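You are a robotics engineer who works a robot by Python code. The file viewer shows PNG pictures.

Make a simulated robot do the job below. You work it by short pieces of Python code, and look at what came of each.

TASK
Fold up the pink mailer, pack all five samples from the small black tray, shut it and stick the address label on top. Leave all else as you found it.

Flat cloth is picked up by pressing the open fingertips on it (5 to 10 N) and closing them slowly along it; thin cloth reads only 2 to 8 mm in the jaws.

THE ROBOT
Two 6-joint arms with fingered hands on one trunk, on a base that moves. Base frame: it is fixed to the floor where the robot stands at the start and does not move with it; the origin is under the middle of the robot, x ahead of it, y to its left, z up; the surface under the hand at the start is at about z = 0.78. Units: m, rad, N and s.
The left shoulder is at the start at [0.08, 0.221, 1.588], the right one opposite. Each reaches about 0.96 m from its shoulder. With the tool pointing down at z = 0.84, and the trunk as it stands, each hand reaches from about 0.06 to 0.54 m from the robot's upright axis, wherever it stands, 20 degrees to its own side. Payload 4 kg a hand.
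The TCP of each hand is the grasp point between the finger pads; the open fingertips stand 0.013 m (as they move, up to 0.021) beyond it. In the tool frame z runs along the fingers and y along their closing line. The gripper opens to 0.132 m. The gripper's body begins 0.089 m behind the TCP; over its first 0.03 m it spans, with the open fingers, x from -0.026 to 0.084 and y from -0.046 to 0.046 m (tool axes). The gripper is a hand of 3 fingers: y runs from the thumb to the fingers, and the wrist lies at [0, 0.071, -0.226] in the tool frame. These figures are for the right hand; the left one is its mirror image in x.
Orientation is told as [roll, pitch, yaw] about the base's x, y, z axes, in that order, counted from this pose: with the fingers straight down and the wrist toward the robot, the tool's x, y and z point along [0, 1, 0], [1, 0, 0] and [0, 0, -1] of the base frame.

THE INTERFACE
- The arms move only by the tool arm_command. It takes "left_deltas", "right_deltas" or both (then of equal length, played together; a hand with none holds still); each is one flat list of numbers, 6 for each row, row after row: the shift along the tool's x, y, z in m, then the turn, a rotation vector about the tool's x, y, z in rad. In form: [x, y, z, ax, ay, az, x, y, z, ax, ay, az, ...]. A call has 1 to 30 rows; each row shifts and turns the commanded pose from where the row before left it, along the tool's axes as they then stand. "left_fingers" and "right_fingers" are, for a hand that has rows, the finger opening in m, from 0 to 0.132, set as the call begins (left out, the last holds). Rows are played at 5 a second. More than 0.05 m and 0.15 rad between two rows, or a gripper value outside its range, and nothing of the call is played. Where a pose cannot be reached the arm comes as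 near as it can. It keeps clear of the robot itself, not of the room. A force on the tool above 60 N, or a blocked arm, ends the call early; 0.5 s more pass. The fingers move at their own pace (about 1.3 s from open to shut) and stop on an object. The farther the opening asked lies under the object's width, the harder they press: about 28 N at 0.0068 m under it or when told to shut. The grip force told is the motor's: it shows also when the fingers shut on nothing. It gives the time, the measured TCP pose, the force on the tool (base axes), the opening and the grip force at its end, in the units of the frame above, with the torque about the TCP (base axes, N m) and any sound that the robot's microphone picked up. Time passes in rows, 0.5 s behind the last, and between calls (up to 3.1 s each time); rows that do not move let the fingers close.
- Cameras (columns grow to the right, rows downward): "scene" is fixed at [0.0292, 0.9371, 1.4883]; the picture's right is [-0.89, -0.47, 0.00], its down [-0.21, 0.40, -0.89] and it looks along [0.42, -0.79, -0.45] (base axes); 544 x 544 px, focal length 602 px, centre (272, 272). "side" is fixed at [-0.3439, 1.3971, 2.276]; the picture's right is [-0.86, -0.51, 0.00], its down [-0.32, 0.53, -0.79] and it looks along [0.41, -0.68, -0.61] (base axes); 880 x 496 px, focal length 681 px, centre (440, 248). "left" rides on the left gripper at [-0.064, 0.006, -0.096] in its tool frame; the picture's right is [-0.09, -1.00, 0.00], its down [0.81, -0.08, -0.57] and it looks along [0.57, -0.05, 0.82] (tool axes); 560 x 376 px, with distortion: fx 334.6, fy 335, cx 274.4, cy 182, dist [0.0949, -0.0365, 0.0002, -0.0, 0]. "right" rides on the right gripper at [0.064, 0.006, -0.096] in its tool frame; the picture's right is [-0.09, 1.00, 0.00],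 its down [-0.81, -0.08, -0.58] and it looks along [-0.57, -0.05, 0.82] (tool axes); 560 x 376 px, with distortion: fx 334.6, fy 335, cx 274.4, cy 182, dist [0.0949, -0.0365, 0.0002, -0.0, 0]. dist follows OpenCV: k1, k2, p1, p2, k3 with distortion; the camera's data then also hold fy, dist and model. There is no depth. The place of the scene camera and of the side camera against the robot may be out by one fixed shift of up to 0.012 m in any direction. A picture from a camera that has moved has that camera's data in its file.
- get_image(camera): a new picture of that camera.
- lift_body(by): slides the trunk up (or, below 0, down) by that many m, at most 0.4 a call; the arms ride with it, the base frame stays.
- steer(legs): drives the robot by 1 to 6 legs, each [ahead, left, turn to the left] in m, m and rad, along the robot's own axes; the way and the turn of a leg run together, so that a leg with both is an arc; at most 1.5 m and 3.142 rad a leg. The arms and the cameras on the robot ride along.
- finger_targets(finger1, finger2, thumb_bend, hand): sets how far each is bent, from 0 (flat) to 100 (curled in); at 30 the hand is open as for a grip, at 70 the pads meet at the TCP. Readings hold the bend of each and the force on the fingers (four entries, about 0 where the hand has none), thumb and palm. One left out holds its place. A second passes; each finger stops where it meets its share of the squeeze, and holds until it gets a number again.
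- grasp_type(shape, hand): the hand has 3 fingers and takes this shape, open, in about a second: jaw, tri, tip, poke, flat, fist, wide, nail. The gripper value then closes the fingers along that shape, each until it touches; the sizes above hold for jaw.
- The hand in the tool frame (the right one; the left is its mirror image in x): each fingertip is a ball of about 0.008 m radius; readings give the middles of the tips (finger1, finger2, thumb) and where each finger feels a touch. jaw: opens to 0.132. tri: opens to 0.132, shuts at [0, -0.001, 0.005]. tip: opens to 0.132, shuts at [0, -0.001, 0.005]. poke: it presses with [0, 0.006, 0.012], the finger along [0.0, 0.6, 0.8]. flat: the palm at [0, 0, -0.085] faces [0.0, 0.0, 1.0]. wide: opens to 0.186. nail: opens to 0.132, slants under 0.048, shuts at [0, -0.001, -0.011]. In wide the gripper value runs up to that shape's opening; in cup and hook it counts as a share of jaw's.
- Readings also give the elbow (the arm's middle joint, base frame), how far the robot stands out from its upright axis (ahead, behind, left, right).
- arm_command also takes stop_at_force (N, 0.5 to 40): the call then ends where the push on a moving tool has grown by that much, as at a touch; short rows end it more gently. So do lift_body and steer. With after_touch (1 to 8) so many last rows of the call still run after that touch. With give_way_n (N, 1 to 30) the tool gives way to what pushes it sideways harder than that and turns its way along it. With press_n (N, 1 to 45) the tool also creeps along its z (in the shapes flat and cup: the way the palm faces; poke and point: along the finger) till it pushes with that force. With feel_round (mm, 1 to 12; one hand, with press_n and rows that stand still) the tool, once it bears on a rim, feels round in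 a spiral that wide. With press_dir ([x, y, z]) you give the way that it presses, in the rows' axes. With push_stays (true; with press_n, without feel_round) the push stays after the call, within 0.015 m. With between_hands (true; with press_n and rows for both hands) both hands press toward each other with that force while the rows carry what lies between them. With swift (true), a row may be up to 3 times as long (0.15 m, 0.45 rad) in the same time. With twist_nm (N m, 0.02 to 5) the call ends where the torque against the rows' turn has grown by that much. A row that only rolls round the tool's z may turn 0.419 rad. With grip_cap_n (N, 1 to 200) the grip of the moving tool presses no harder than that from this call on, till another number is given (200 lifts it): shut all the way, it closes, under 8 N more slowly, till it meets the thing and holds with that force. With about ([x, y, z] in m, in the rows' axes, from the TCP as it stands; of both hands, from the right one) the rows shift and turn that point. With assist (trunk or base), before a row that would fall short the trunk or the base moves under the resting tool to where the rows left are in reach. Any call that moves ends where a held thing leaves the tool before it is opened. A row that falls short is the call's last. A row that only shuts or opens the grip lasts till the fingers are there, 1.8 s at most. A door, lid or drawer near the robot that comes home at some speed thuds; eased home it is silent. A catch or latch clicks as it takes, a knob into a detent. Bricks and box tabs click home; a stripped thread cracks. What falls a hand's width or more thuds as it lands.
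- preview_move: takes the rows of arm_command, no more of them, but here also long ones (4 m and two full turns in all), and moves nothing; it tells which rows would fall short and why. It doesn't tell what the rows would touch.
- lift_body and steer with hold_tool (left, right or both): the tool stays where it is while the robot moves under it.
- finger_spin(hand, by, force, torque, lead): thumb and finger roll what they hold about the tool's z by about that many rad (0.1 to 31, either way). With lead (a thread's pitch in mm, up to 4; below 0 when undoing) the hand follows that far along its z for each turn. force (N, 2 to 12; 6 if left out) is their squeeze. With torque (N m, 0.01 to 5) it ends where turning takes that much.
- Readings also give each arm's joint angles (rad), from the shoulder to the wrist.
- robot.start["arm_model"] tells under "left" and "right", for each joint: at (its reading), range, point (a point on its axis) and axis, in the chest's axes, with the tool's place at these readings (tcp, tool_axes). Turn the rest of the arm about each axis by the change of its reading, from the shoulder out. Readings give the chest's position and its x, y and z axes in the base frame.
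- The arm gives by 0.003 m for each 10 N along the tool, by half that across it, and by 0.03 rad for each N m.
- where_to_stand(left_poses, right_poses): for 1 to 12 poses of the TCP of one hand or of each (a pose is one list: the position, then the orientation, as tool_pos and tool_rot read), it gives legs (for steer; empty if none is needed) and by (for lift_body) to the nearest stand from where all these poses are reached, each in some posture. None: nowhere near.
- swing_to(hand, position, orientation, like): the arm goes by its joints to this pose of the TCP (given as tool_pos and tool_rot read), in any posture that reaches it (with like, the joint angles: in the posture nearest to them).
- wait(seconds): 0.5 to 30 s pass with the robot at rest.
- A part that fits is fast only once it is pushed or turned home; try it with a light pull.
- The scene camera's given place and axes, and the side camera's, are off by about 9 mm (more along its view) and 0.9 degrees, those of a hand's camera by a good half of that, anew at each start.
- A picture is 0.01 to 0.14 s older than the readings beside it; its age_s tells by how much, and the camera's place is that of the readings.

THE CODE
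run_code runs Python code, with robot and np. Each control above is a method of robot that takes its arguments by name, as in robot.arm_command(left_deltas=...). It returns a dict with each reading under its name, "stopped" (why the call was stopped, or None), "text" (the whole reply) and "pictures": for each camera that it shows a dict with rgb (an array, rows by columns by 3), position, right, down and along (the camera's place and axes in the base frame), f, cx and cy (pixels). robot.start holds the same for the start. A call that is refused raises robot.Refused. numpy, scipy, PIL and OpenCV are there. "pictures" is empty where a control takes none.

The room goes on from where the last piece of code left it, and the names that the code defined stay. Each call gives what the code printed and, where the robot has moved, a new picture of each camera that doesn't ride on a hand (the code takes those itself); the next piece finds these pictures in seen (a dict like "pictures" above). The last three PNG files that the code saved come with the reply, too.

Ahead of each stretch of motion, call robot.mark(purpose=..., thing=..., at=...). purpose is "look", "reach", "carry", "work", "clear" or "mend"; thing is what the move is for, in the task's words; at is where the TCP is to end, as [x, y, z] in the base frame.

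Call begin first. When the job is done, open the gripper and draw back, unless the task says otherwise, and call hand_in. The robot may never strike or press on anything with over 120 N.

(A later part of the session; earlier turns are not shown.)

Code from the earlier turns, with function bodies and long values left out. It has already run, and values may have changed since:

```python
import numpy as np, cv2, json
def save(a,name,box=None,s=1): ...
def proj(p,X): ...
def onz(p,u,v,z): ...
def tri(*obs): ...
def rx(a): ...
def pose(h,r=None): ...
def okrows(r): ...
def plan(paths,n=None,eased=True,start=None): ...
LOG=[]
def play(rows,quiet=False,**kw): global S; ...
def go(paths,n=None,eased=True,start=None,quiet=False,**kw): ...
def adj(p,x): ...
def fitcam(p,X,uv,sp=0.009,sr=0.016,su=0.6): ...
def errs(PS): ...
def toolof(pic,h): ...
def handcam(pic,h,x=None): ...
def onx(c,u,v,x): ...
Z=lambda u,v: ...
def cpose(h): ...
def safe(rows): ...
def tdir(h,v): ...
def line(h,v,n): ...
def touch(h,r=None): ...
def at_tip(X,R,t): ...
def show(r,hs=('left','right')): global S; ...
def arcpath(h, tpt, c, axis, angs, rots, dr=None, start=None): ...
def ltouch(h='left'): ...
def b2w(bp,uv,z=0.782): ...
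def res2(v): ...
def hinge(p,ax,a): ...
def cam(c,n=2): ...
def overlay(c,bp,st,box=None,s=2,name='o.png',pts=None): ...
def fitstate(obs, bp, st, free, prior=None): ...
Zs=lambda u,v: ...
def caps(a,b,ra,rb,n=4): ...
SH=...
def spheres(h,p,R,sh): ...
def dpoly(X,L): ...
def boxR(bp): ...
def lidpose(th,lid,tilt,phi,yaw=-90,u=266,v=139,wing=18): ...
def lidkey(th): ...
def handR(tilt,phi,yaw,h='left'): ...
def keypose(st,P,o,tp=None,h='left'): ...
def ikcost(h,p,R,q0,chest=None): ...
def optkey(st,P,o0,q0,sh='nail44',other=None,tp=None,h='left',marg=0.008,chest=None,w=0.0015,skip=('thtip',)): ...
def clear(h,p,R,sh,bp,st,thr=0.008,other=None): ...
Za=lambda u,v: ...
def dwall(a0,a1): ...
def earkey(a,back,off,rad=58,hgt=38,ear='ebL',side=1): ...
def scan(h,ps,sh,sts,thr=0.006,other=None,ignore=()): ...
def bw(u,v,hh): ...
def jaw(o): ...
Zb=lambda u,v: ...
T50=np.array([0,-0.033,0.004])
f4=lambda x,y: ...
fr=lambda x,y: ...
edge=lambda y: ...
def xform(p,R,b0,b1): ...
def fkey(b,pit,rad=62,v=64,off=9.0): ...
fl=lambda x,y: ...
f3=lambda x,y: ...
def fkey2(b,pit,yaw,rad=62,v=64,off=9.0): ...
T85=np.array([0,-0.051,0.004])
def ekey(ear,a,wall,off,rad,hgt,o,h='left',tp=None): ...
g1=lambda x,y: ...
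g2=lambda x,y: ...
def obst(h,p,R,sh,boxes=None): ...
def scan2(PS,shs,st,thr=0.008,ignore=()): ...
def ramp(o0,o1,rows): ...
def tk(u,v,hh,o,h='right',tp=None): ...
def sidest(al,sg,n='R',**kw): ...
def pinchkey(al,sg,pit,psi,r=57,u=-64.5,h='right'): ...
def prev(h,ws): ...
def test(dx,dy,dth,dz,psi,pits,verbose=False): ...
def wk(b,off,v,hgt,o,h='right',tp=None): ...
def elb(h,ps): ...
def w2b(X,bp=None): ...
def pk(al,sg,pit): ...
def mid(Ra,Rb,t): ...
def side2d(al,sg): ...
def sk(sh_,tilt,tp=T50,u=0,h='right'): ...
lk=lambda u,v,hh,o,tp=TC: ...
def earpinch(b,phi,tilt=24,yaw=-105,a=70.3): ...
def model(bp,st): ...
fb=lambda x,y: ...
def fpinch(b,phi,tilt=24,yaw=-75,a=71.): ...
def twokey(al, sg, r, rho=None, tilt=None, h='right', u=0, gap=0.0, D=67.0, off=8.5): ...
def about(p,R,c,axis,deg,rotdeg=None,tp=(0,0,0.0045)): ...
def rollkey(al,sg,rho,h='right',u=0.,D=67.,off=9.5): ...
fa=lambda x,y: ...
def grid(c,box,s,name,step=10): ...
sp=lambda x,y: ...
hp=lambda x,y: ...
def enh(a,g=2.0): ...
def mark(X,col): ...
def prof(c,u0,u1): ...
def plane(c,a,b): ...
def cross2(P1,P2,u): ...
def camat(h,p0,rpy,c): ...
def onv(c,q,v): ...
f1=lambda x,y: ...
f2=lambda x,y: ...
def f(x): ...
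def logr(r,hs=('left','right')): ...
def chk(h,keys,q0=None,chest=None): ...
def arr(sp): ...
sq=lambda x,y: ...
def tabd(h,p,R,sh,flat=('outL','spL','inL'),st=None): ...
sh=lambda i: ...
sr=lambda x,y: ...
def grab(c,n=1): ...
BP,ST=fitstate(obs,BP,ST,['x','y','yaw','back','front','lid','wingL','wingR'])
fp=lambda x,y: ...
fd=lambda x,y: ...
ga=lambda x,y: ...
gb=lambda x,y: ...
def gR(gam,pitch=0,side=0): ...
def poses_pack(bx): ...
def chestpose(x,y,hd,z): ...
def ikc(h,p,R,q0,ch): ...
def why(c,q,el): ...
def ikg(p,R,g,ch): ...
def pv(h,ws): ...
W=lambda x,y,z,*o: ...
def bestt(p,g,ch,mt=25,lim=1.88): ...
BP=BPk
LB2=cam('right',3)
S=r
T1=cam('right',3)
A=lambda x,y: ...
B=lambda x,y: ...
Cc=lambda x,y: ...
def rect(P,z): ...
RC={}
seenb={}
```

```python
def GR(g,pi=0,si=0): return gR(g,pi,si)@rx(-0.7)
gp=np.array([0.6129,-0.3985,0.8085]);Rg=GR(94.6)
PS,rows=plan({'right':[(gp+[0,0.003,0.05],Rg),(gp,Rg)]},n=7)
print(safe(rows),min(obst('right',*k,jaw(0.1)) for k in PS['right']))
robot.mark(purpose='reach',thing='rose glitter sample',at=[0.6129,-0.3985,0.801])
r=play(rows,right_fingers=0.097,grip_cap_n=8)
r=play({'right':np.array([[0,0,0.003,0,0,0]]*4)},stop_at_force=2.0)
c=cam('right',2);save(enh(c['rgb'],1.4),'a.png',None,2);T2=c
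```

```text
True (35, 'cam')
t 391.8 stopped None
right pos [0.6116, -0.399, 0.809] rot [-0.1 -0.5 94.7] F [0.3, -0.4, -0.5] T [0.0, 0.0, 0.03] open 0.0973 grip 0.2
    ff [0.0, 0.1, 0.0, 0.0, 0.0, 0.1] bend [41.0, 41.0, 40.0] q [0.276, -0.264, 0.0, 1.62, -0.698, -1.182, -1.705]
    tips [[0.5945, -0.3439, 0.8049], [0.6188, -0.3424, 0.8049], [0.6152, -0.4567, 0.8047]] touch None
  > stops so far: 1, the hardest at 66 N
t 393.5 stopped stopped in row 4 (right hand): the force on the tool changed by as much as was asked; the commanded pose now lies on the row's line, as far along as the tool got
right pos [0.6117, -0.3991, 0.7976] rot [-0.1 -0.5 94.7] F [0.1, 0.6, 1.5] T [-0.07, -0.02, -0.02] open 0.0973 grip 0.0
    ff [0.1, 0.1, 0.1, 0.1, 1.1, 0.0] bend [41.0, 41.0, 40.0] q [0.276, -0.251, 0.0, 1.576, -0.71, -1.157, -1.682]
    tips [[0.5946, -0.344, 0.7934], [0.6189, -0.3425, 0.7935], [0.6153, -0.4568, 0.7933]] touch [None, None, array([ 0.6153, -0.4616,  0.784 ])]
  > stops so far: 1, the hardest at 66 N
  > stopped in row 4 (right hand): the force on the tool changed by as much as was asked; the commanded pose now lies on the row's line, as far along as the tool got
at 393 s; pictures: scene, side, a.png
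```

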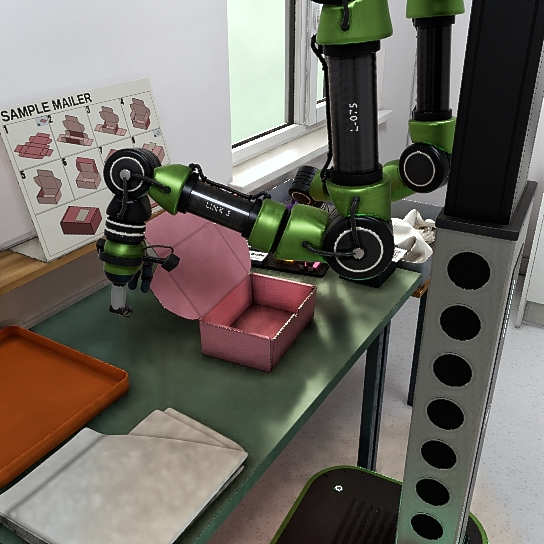

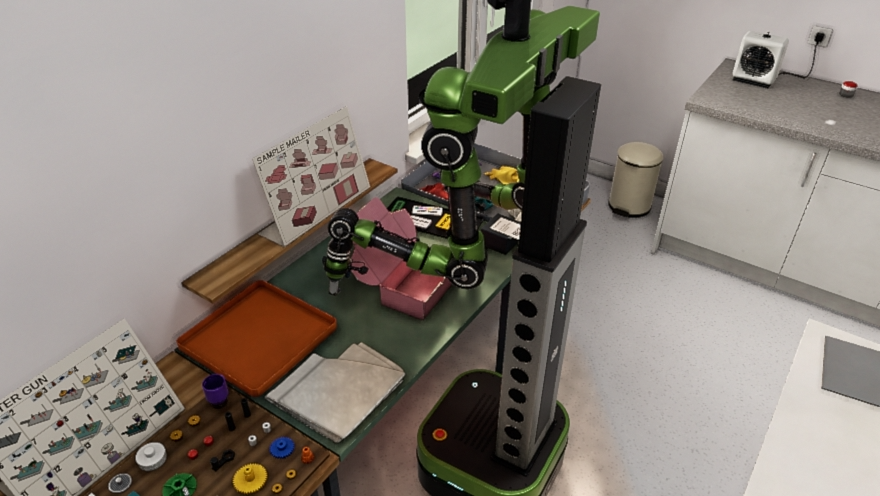

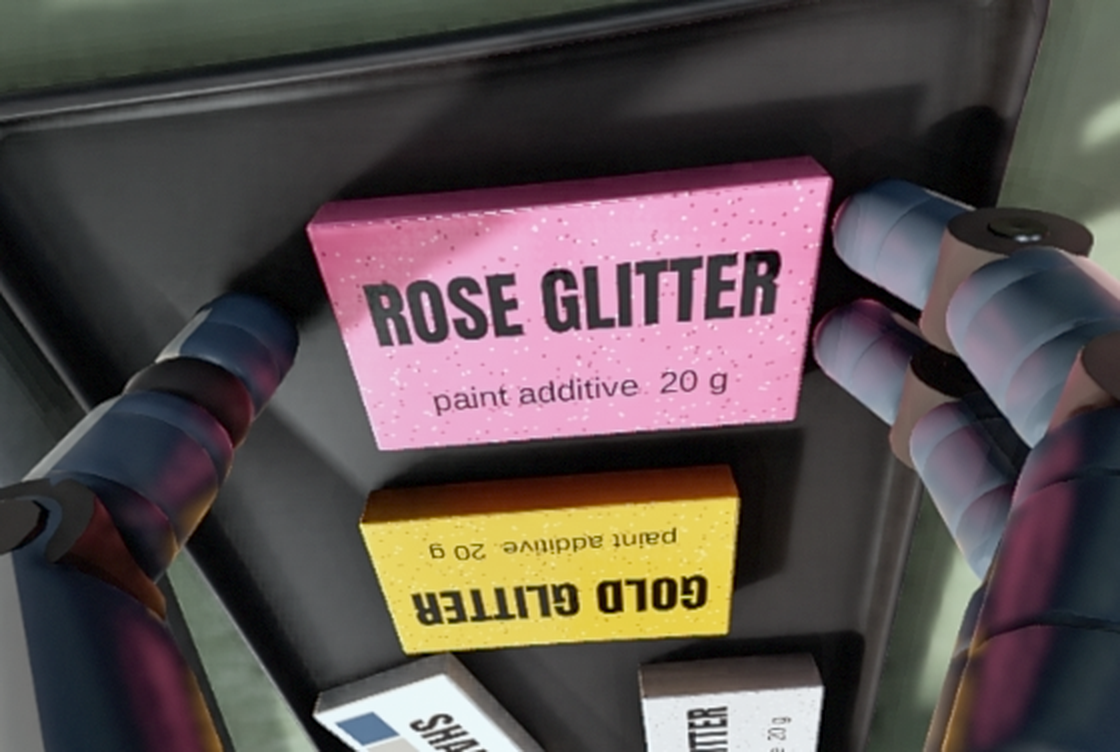

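```python
H=lambda x,y:(x/2-.5,y/2-.5)
for nm,a,b in [('roseFR',A(79,48),H(308,226)),('roseBR',A(200,494),H(380,450)),('roseBL',A(869,428),H(796,421)),('goldFL',A(803,592),H(739,498)),('goldFLbot',A(799,563),H(730,466)),('goldFR',A(168,654),H(361,524)),('goldBL',A(826,913),H(728,634))]:
    X,e=tri((T1,*a),(T2,*b));print(nm,np.round(X,4),e)
def thick(c,top,bot,z):
    X=onz(c,*top,z);zs=np.linspace(0,0.02,201);d=[np.linalg.norm(proj(c,X-[0,0,t])-bot) for t in zs];return np.round(X,4),zs[int(np.argmin(d))],min(d)
print(thick(T2,H(832,178),H(812,157),0.797),thick(T2,H(739,498),H(730,466),0.797),thick(T2,H(308,226),H(325,204),0.797))
robot.mark(purpose='reach',thing='rose glitter sample',at=[0.6117,-0.398,0.798])
r=play({'right':np.array([[0,0.0006,-0.0004,0,0,0]]+[[0]*6]*3)},right_fingers=0.06,grip_cap_n=8)
print(r['right_fingertips'],r.get('right_touch'))
c=cam('right',2);save(enh(c['rgb'],1.4),'a.png',None,2);T3=c
```

```text
roseFR [ 0.592  -0.442   0.7937] [array([0.4, 0.2]), array([-0.8, -0.2])]
roseBR [ 0.6419 -0.4378  0.7938] [array([0.2, 0. ]), array([-0.4,  0. ])]
roseBL [ 0.634  -0.3529  0.7954] [array([ 0.1, -0.1]), array([-0.3,  0.2])]
goldFL [ 0.6552 -0.3609  0.7957] [array([-0.1,  0.1]), array([ 0.1, -0.1])]
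goldFLbot [ 0.6552 -0.3608  0.7859] [array([ 0.2, -0.1]), array([-0.4,  0.2])]
goldFR [ 0.6634 -0.4454  0.7944] [array([0.6, 0. ]), array([-1.1,  0.1])]
goldBL [ 0.7052 -0.3566  0.795 ] [array([ 0., -0.]), array([-0.1,  0. ])]
(array([ 0.584 , -0.3579,  0.797 ]), np.float64(0.0098), np.float64(0.4897710784727409)) (array([ 0.6539, -0.3615,  0.797 ]), np.float64(0.0097), np.float64(0.8309911403024111)) (array([ 0.5907, -0.4406,  0.797 ]), np.float64(0.0097), np.float64(0.5589363187767242))
t 394.7 stopped None
right pos [0.6114, -0.3995, 0.7968] rot [-0.1 -0.5 94.7] F [-0.4, 0.4, 0.5] T [-0.02, 0.02, -0.01] open 0.0797 grip 8.0
    ff [3.7, 3.7, 0.0, 0.0, 7.8, 0.0] bend [46.0, 46.0, 46.0] q [0.274, -0.253, 0.0, 1.58, -0.707, -1.161, -1.682]
    tips [[0.5952, -0.3524, 0.7929], [0.6195, -0.3515, 0.7918], [0.6155, -0.4499, 0.7924]] touch [array([ 0.5958, -0.358 ,  0.7925]), array([ 0.619 , -0.3572,  0.7921]), array([ 0.6154, -0.4429,  0.7928])]
  > stops so far: 1, the hardest at 66 N
[[0.0123, 0.0482, 0.0043], [-0.012, 0.0471, 0.0054], [0.0001, -0.0506, 0.0039]] [[0.0121, 0.0426, 0.0047], [-0.011, 0.0415, 0.0051], [-0.0004, -0.0436, 0.0036]]
at 395 s; pictures: scene, side, a.png
```

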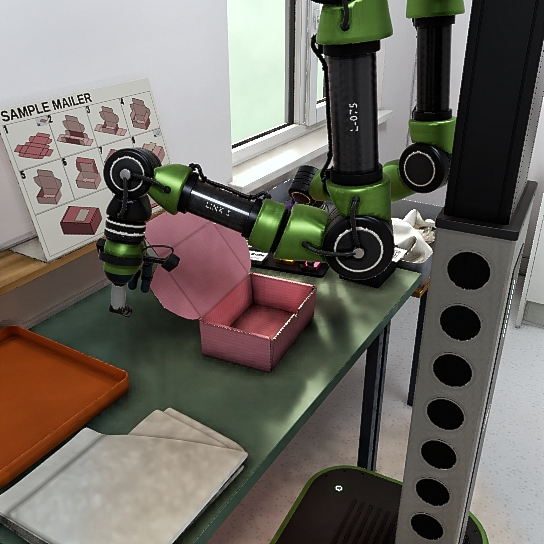

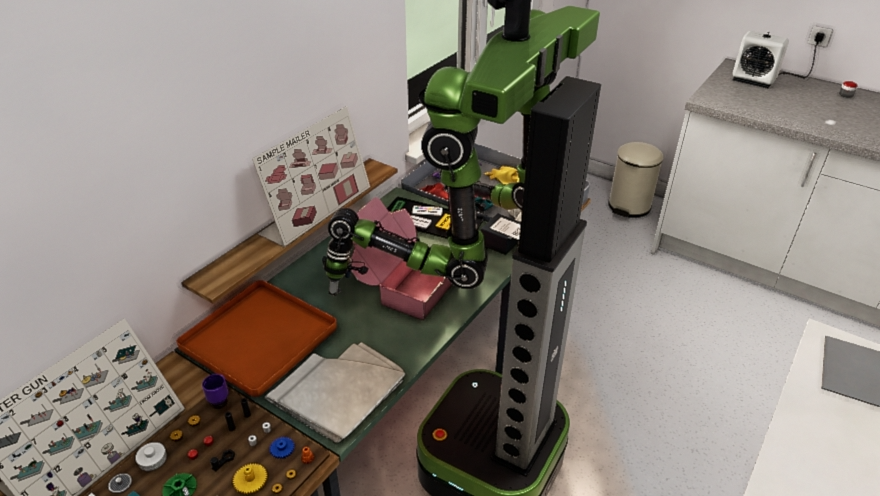

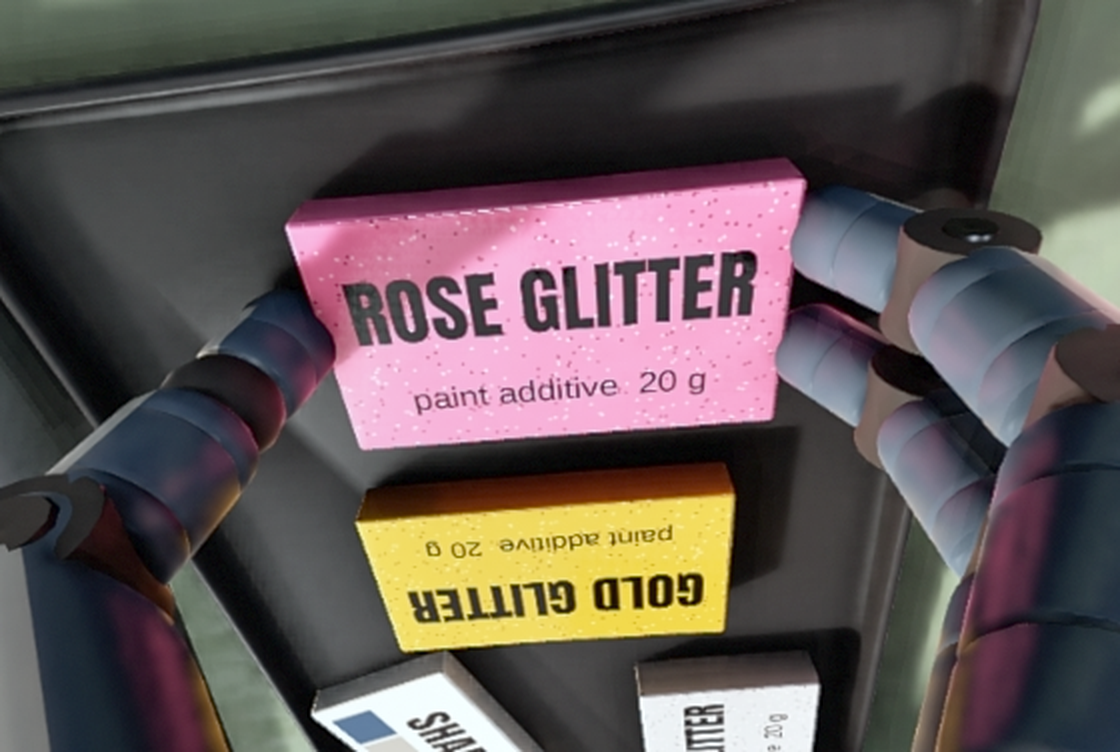

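```python
_spheres0=spheres
HELD={}
def spheres(h,p,R,sh):
    o=_spheres0(h,p,R,sh)
    if HELD.get(h) is not None: o['held']=[(p+R@c,0.001) for c in HELD[h]]
    return o
def heldbox(cx,cy,lx,ly,z0=0.002,z1=0.012):
    return [np.array([cx+a*lx/2,cy+b*ly/2,z]) for a in np.linspace(-1,1,5) for b in np.linspace(-1,1,7) for z in(z0,z1) if abs(a)==1 or abs(b)==1]
def chain(h,PS,q=None,ch=None,step=1):
    q=q or S[h+'_joint angles'];ch=ch or (np.array(S['chest position']),np.array(S['chest axes']).T);out=[]
    for i,k in enumerate(PS[h]):
        c,q2,el=ikc(h,*k,q,ch);out.append((i,c,np.abs(np.array(q2)-np.array(q)).max(),why(c,q2,el)));q=q2
    w=max(out,key=lambda o:o[1]);print('  ik worst row',w[0],w[3],'| maxstep %.2f'%max(o[2] for o in out[1:]),'| end',out[-1][3]);return out
HELD['right']=heldbox(0,0,0.05,0.085)
yw=np.degrees(BP[2])
def carry90(u,v,hh,x0,y0,g0):
    return [((x0-0.002,y0+0.004,0.845),GR(g0,0,0)),((min(x0,0.615)-0.005,-0.30,0.900),GR(94,3,5)),(bw(u-5,v-95,142),GR(93,5,12)),(bw(u-2,v-8,122),GR(90+yw,5,14)),(bw(u,v,70),GR(90+yw,2,7)),(bw(u,v,hh),GR(90+yw,0,0))]
ws=carry90(35,-26,16.5,0.6114,-0.3995,94.7)
PS,rows=plan({'right':ws},n=20);print(len(rows['right']),safe(rows));o=chain('right',PS)
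scan2(PS,{'right':jaw(0.085),'left':jaw(0.036)},ST,thr=0.02,ignore=('table',))
```

```text
20 True
  ik worst row 7 19 q4 1.98 q6 -1.54 q7 -1.59 el -24 -221 | maxstep 0.16 | end 0 q4 1.28 q6 -1.80 q7 -0.80 el 113 -180
  near: {('r', 'cam', 'disp'): (23, 0), ('r', 'held', 'back'): (15.1, 20), ('r', 'held', 'lid'): (17.7, 16), ('r', 'th', 'spR'): (18.9, 18), ('r', 'th', 'inR'): (18.9, 18)}
at 395 s; pictures: scene, side
```

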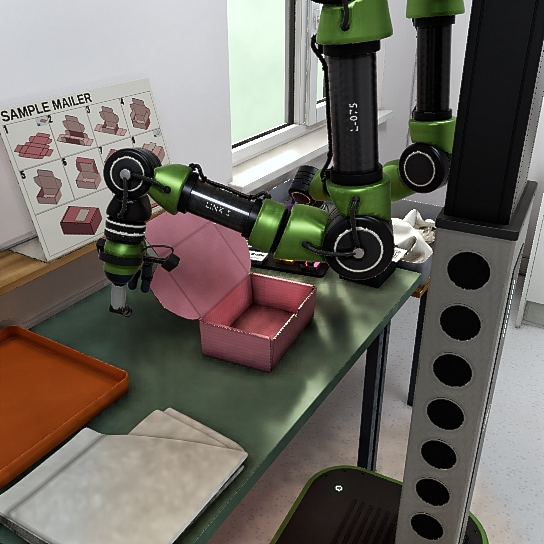

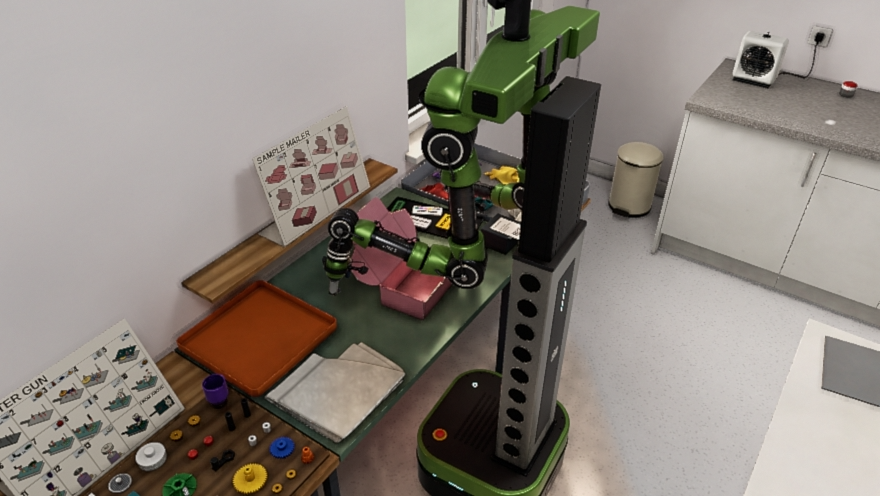

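```python
def carry90(u,v,hh,x0,y0,g0):
    return [((x0-0.001,y0+0.004,0.843),GR(g0,-1,0)),((min(x0,0.62)-0.004,-0.30,0.895),GR(94,-3,4)),(bw(min(u+12,33),v-98,138),GR(93,1,12)),(bw(u-2,v-8,120),GR(90+yw,4,14)),(bw(u,v,70),GR(90+yw,2,7)),(bw(u,v,hh),GR(90+yw,0,0))]
ws=carry90(35,-26,16.5,0.6114,-0.3995,94.7)
PS,rows=plan({'right':ws},n=20);ok=safe(rows);o=chain('right',PS)
w=scan2(PS,{'right':jaw(0.085),'left':jaw(0.036)},ST,thr=0.02,ignore=('table',))
if ok and min(v[0] for v in w.values())>8:
    robot.mark(purpose='carry',thing='rose glitter sample',at=[float(x) for x in ws[-1][0]])
    r=play(rows);print(w2b(pose('right')[0]))
    c=cam('right',2);overlay(c,BP,ST,None,2,'a.png');T4=c
```

```text
ik worst row 13 0 q4 1.93 q6 -1.85 q7 -1.14 el 32 -245 | maxstep 0.16 | end 0 q4 1.28 q6 -1.80 q7 -0.80 el 113 -180
  near: {('r', 'cam', 'disp'): (23, 0), ('r', 'held', 'back'): (15.1, 20), ('r', 'held', 'lid'): (17.8, 16), ('r', 'th', 'spR'): (18.9, 18), ('r', 'th', 'inR'): (18.9, 18)}
t 400.0 stopped None
right pos [0.6111, -0.0546, 0.798] rot [ 0.1 -1.  92.4] F [0.6, 0.0, -0.3] T [0.02, -0.01, -0.01] open 0.0796 grip 8.2
    ff [4.1, 4.0, 0.0, 0.0, 8.0, 0.0] bend [46.0, 46.0, 46.0] q [-0.805, 0.035, 0.0, 1.295, -0.483, -1.813, -0.805]
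    tips [[0.5975, -0.0077, 0.7937], [0.6211, -0.007, 0.7934], [0.6131, -0.1051, 0.7932]] touch [array([ 0.597 , -0.0139,  0.7933]), array([ 0.6201, -0.0122,  0.7928]), array([ 0.6128, -0.0969,  0.7939])]
  > stops so far: 1, the hardest at 66 N
[ 36.6 -24.9  18. ]
at 400 s; pictures: scene, side, a.png
```

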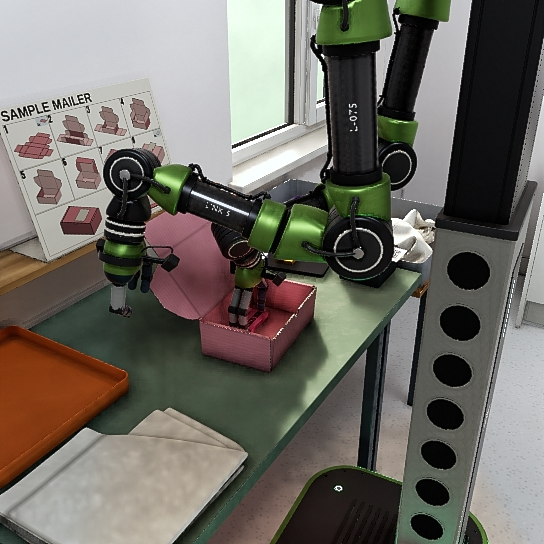

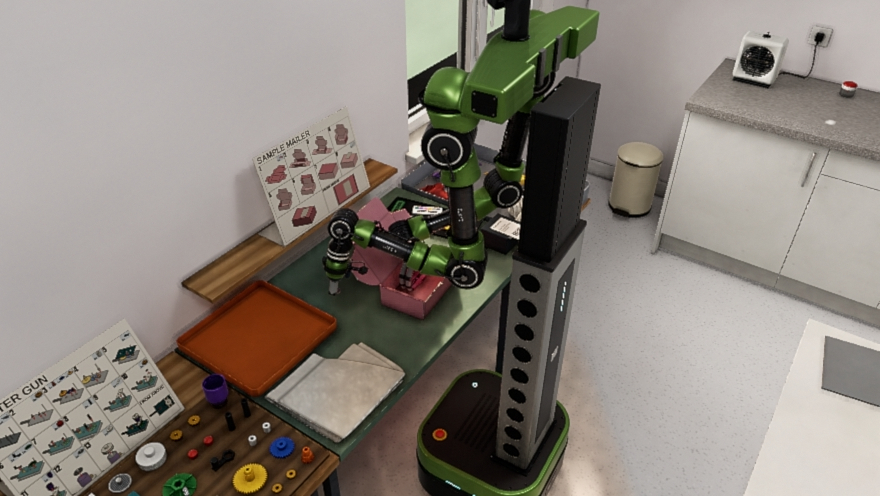

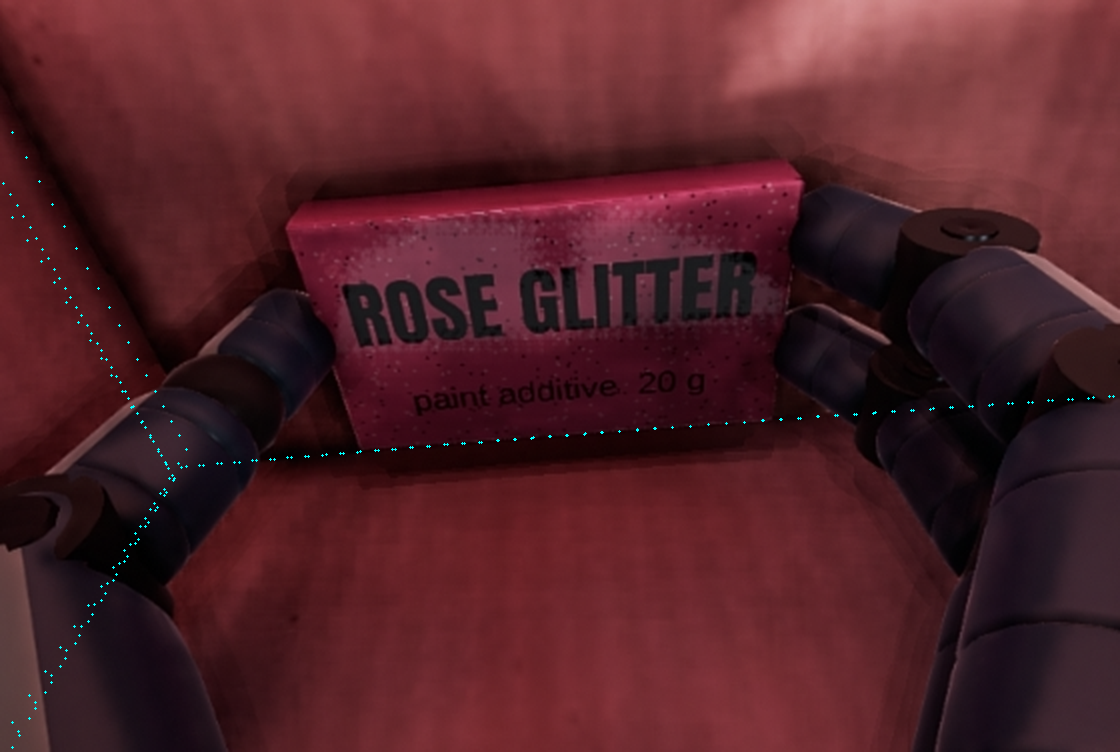

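```python
HELD['right']=None
p0,R0_=pose('right');p1=p0-[0,0,0.002]
gp=np.array([0.6845,-0.401,0.802]);Rg=GR(95.2)
ws=[(bw(35,-25,68),GR(90+yw,2,7)),(bw(33,-34,118),GR(90+yw,4,14)),(bw(38,-122,135),GR(93,1,12)),((0.635,-0.29,0.895),GR(94,-2,4)),(gp+[-0.006,0.008,0.05],GR(95.2,0,0)),(gp,Rg)]
PS,rows=plan({'right':ws},n=20,start={'right':(p1,R0_)})
rows={'right':np.vstack([np.r_[R0_.T@(p1-p0),0,0,0],np.zeros((1,6)),rows['right']])}
ok=safe(rows);o=chain('right',PS)
w=scan2(PS,{'right':jaw(0.1),'left':jaw(0.036)},ST,thr=0.02,ignore=('table',))
if ok and min(v[0] for v in w.values())>8:
    robot.mark(purpose='reach',thing='gold glitter sample',at=[0.6845,-0.401,0.798])
    r=play(rows,right_fingers=0.099)
    if not r['stopped']: r=play({'right':np.array([[0,0,0.0035,0,0,0]]*2)},stop_at_force=1.5)
    c=cam('right',2);save(enh(c['rgb'],1.4),'a.png',None,2);T5=c
```

```text
ik worst row 0 0 q4 1.27 q6 -1.80 q7 -0.81 el 114 -180 | maxstep 0.16 | end 0 q4 1.41 q6 -1.20 q7 -1.67 el 91 -222
  near: {('r', 'f2tip', 'back'): (20.0, 0), ('r', 'f2', 'back'): (18.7, 0), ('r', 'f2', 'lid'): (19.3, 0), ('r', 'th', 'inR'): (16.2, 2), ('r', 'th', 'spR'): (16.2, 2)}
t 404.8 stopped None
right pos [0.6833, -0.4029, 0.8025] rot [-0.1 -0.6 94.9] F [0.3, -0.6, 0.6] T [0.0, 0.03, 0.03] open 0.0986 grip 0.0
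    ff [0.0, 0.0, 0.1, 0.1, 0.1, 0.0] bend [40.0, 40.0, 40.0] q [0.23, -0.079, 0.0, 1.436, -0.702, -1.206, -1.677]
    tips [[0.6663, -0.3472, 0.798], [0.6909, -0.345, 0.7982], [0.6888, -0.4614, 0.7983]] touch None
  > stops so far: 1, the hardest at 66 N
t 405.6 stopped None
right pos [0.6848, -0.4034, 0.7966] rot [-0.1 -0.6 94.9] F [-0.5, -0.9, 0.7] T [0.01, 0.01, -0.02] open 0.0986 grip 0.0
    ff [0.4, 0.2, 0.1, 0.0, 0.4, 0.0] bend [40.0, 40.0, 40.0] q [0.227, -0.07, 0.0, 1.408, -0.707, -1.192, -1.658]
    tips [[0.6678, -0.3477, 0.7921], [0.6924, -0.3455, 0.7923], [0.6903, -0.4619, 0.7924]] touch [array([ 0.6662, -0.3434,  0.7829]), None, None]
  > stops so far: 1, the hardest at 66 N
at 406 s; pictures: scene, side, a.png
```

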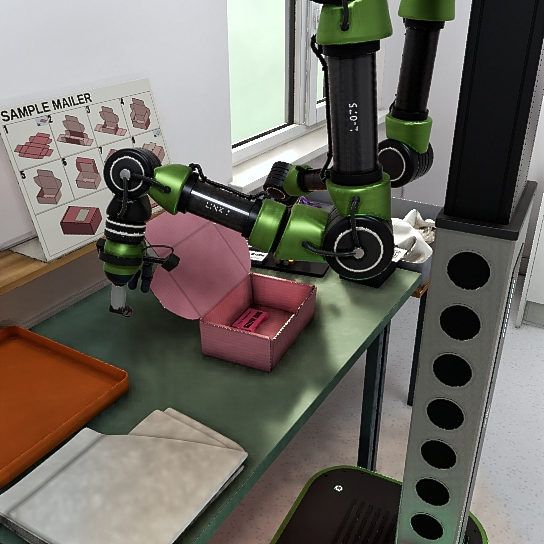

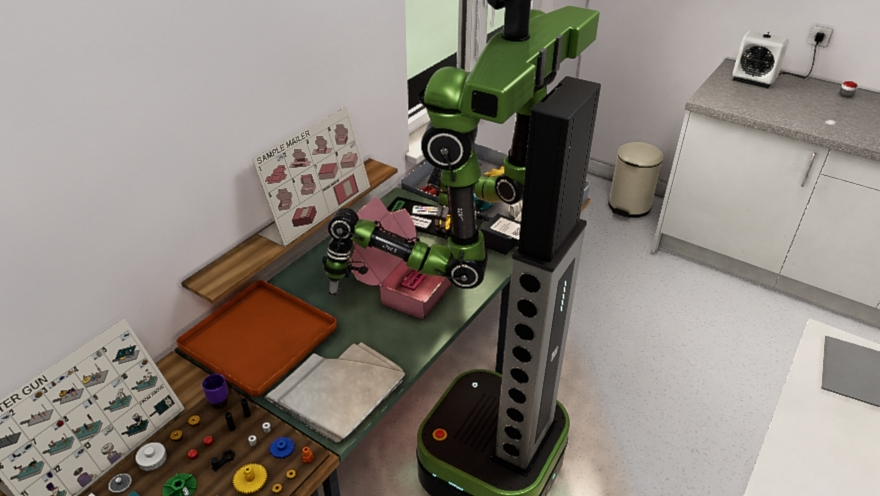

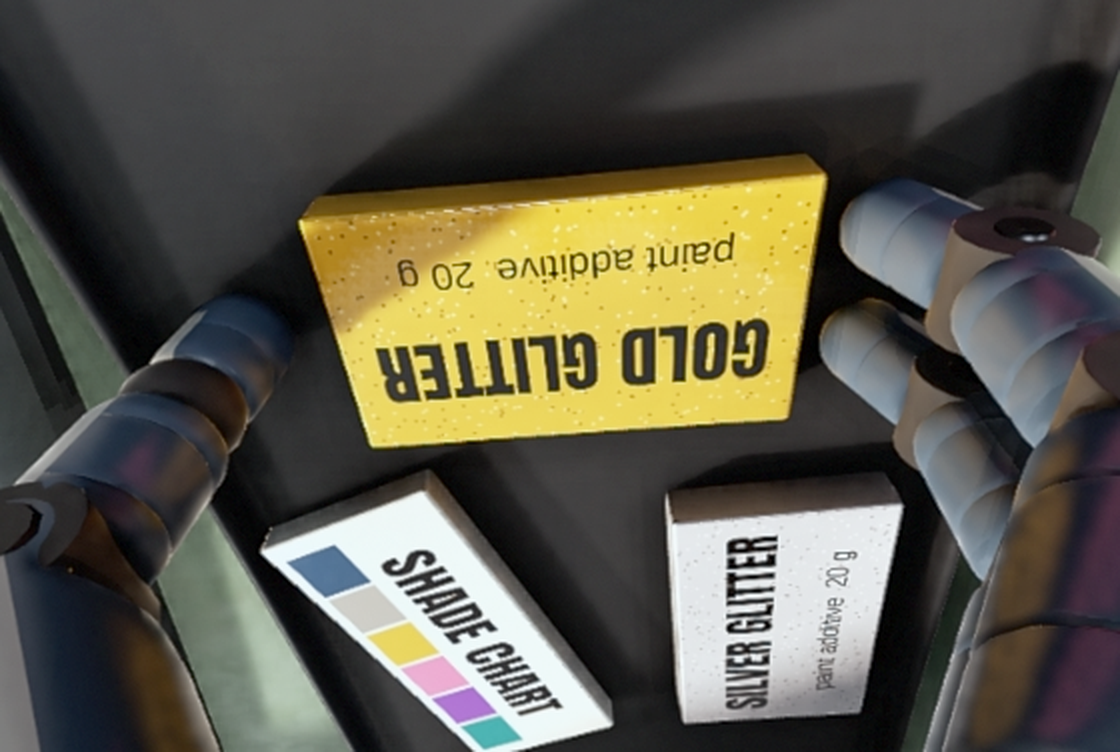

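```python
robot.mark(purpose='reach',thing='gold glitter sample',at=[0.6848,-0.403,0.797])
r=play({'right':np.array([[0,0.0008,0,0,0,0]]+[[0]*6]*3)},right_fingers=0.06,grip_cap_n=8)
HELD['right']=heldbox(0,0,0.05,0.085)
p0=pose('right')[0]
if 0.075<r['right_opening']<0.087 and r['right_finger forces'][4]>4:
    u,v=-19,-26
    ws=[(p0+[-0.004,0.004,0.046],GR(95,-1,0)),((0.635,-0.30,0.893),GR(94,-3,4)),(bw(18,v-98,136),GR(93,1,12)),(bw(u+3,v-8,119),GR(90+yw,5,15)),(bw(u,v,70),GR(90+yw,3,9)),(bw(u,v,16),GR(90+yw,0,0))]
    PS,rows=plan({'right':ws},n=20);ok=safe(rows);o=chain('right',PS)
    w=scan2(PS,{'right':jaw(0.085),'left':jaw(0.036)},ST,thr=0.02,ignore=('table',))
    if ok and min(v[0] for v in w.values())>8:
        robot.mark(purpose='carry',thing='gold glitter sample',at=[float(x) for x in ws[-1][0]])
        r=play(rows);print(w2b(pose('right')[0]))
        c=cam('right',2);overlay(c,BP,ST,None,2,'a.png');T6=c
for nm,a,b in [('silFR',B(688,178),H(674,522)),('silFL',B(1011,138),H(903,501)),('silBL',B(1037,521),H(863,712)),('silBR',B(760,550),H(683,723)),('chFR',B(93,226),H(261,551)),('chFL',B(335,126),H(425,486)),('chBL',B(657,561),H(613,724))]:
    X,e=tri((T1,*a),(T5,*b));print(nm,np.round(X,4),e)
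print(thick(T5,H(425,486),H(430,468),0.792),thick(T5,H(903,501),H(886,473),0.795))
```

```text
t 406.8 stopped None
right pos [0.6847, -0.4029, 0.7969] rot [-0.1 -0.5 94.9] F [-0.4, 0.2, 3.5] T [-0.02, 0.01, 0.03] open 0.0791 grip 7.9
    ff [4.3, 4.4, 0.0, 0.0, 9.0, 0.0] bend [45.0, 45.0, 47.0] q [0.225, -0.072, 0.0, 1.408, -0.709, -1.194, -1.658]
    tips [[0.6683, -0.3552, 0.7928], [0.6917, -0.3526, 0.7927], [0.6891, -0.451, 0.7929]] touch [array([ 0.6689, -0.36  ,  0.7901]), array([ 0.6917, -0.3577,  0.7904]), array([ 0.6887, -0.4474,  0.7908])]
  > stops so far: 1, the hardest at 66 N
  ik worst row 16 0 q4 1.81 q6 -1.87 q7 -0.80 el 42 -257 | maxstep 0.15 | end 0 q4 1.39 q6 -1.86 q7 -0.71 el 85 -206
  near: {('r', 'th', 'spR'): (18.1, 18), ('r', 'th', 'inR'): (18.1, 18)}
t 411.4 stopped None
right pos [0.5541, -0.0559, 0.7976] rot [ 0.2 -0.8 92.1] F [0.3, 0.0, 2.1] T [-0.15, -0.03, -0.01] open 0.0785 grip 8.0
    ff [4.0, 4.0, 0.1, 0.0, 10.9, 0.0] bend [45.0, 46.0, 47.0] q [-0.927, -0.063, 0.0, 1.4, -0.428, -1.874, -0.696]
    tips [[0.5398, -0.0075, 0.7935], [0.5637, -0.0076, 0.7929], [0.5561, -0.1041, 0.7933]] touch [array([ 0.5408, -0.0137,  0.7927]), array([ 0.5634, -0.0143,  0.7937]), array([ 0.5561, -0.101 ,  0.7909])]
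  > stops so far: 1, the hardest at 66 N
[-20.4 -23.9  17.6]
silFR [ 0.7313 -0.3773  0.8   ] [array([ 0.2, -0.2]), array([-0.4,  0.4])]
silFL [ 0.7275 -0.3281  0.7966] [array([-0.2,  0.3]), array([ 0.3, -0.7])]
silBL [ 0.8103 -0.3169  0.7973] [array([ 0.2, -0.3]), array([-0.5,  0.6])]
silBR [ 0.8185 -0.3659  0.7965] [array([ 0.2, -0.2]), array([-0.5,  0.3])]
chFR [ 0.744  -0.4714  0.795 ] [array([1. , 0.4]), array([-2. , -0.7])]
chFL [ 0.7239 -0.4311  0.7959] [array([ 0.2, -0. ]), array([-0.4,  0. ])]
chBL [ 0.8254 -0.3852  0.793 ] [array([-0.1,  0. ]), array([ 0.1, -0.1])]
(array([ 0.7277, -0.4319,  0.792 ]), np.float64(0.0058000000000000005), np.float64(0.6242183530370322)) (array([ 0.7296, -0.3269,  0.795 ]), np.float64(0.0086), np.float64(0.1306298222083049))
at 411 s; pictures: scene, side, a.png
```

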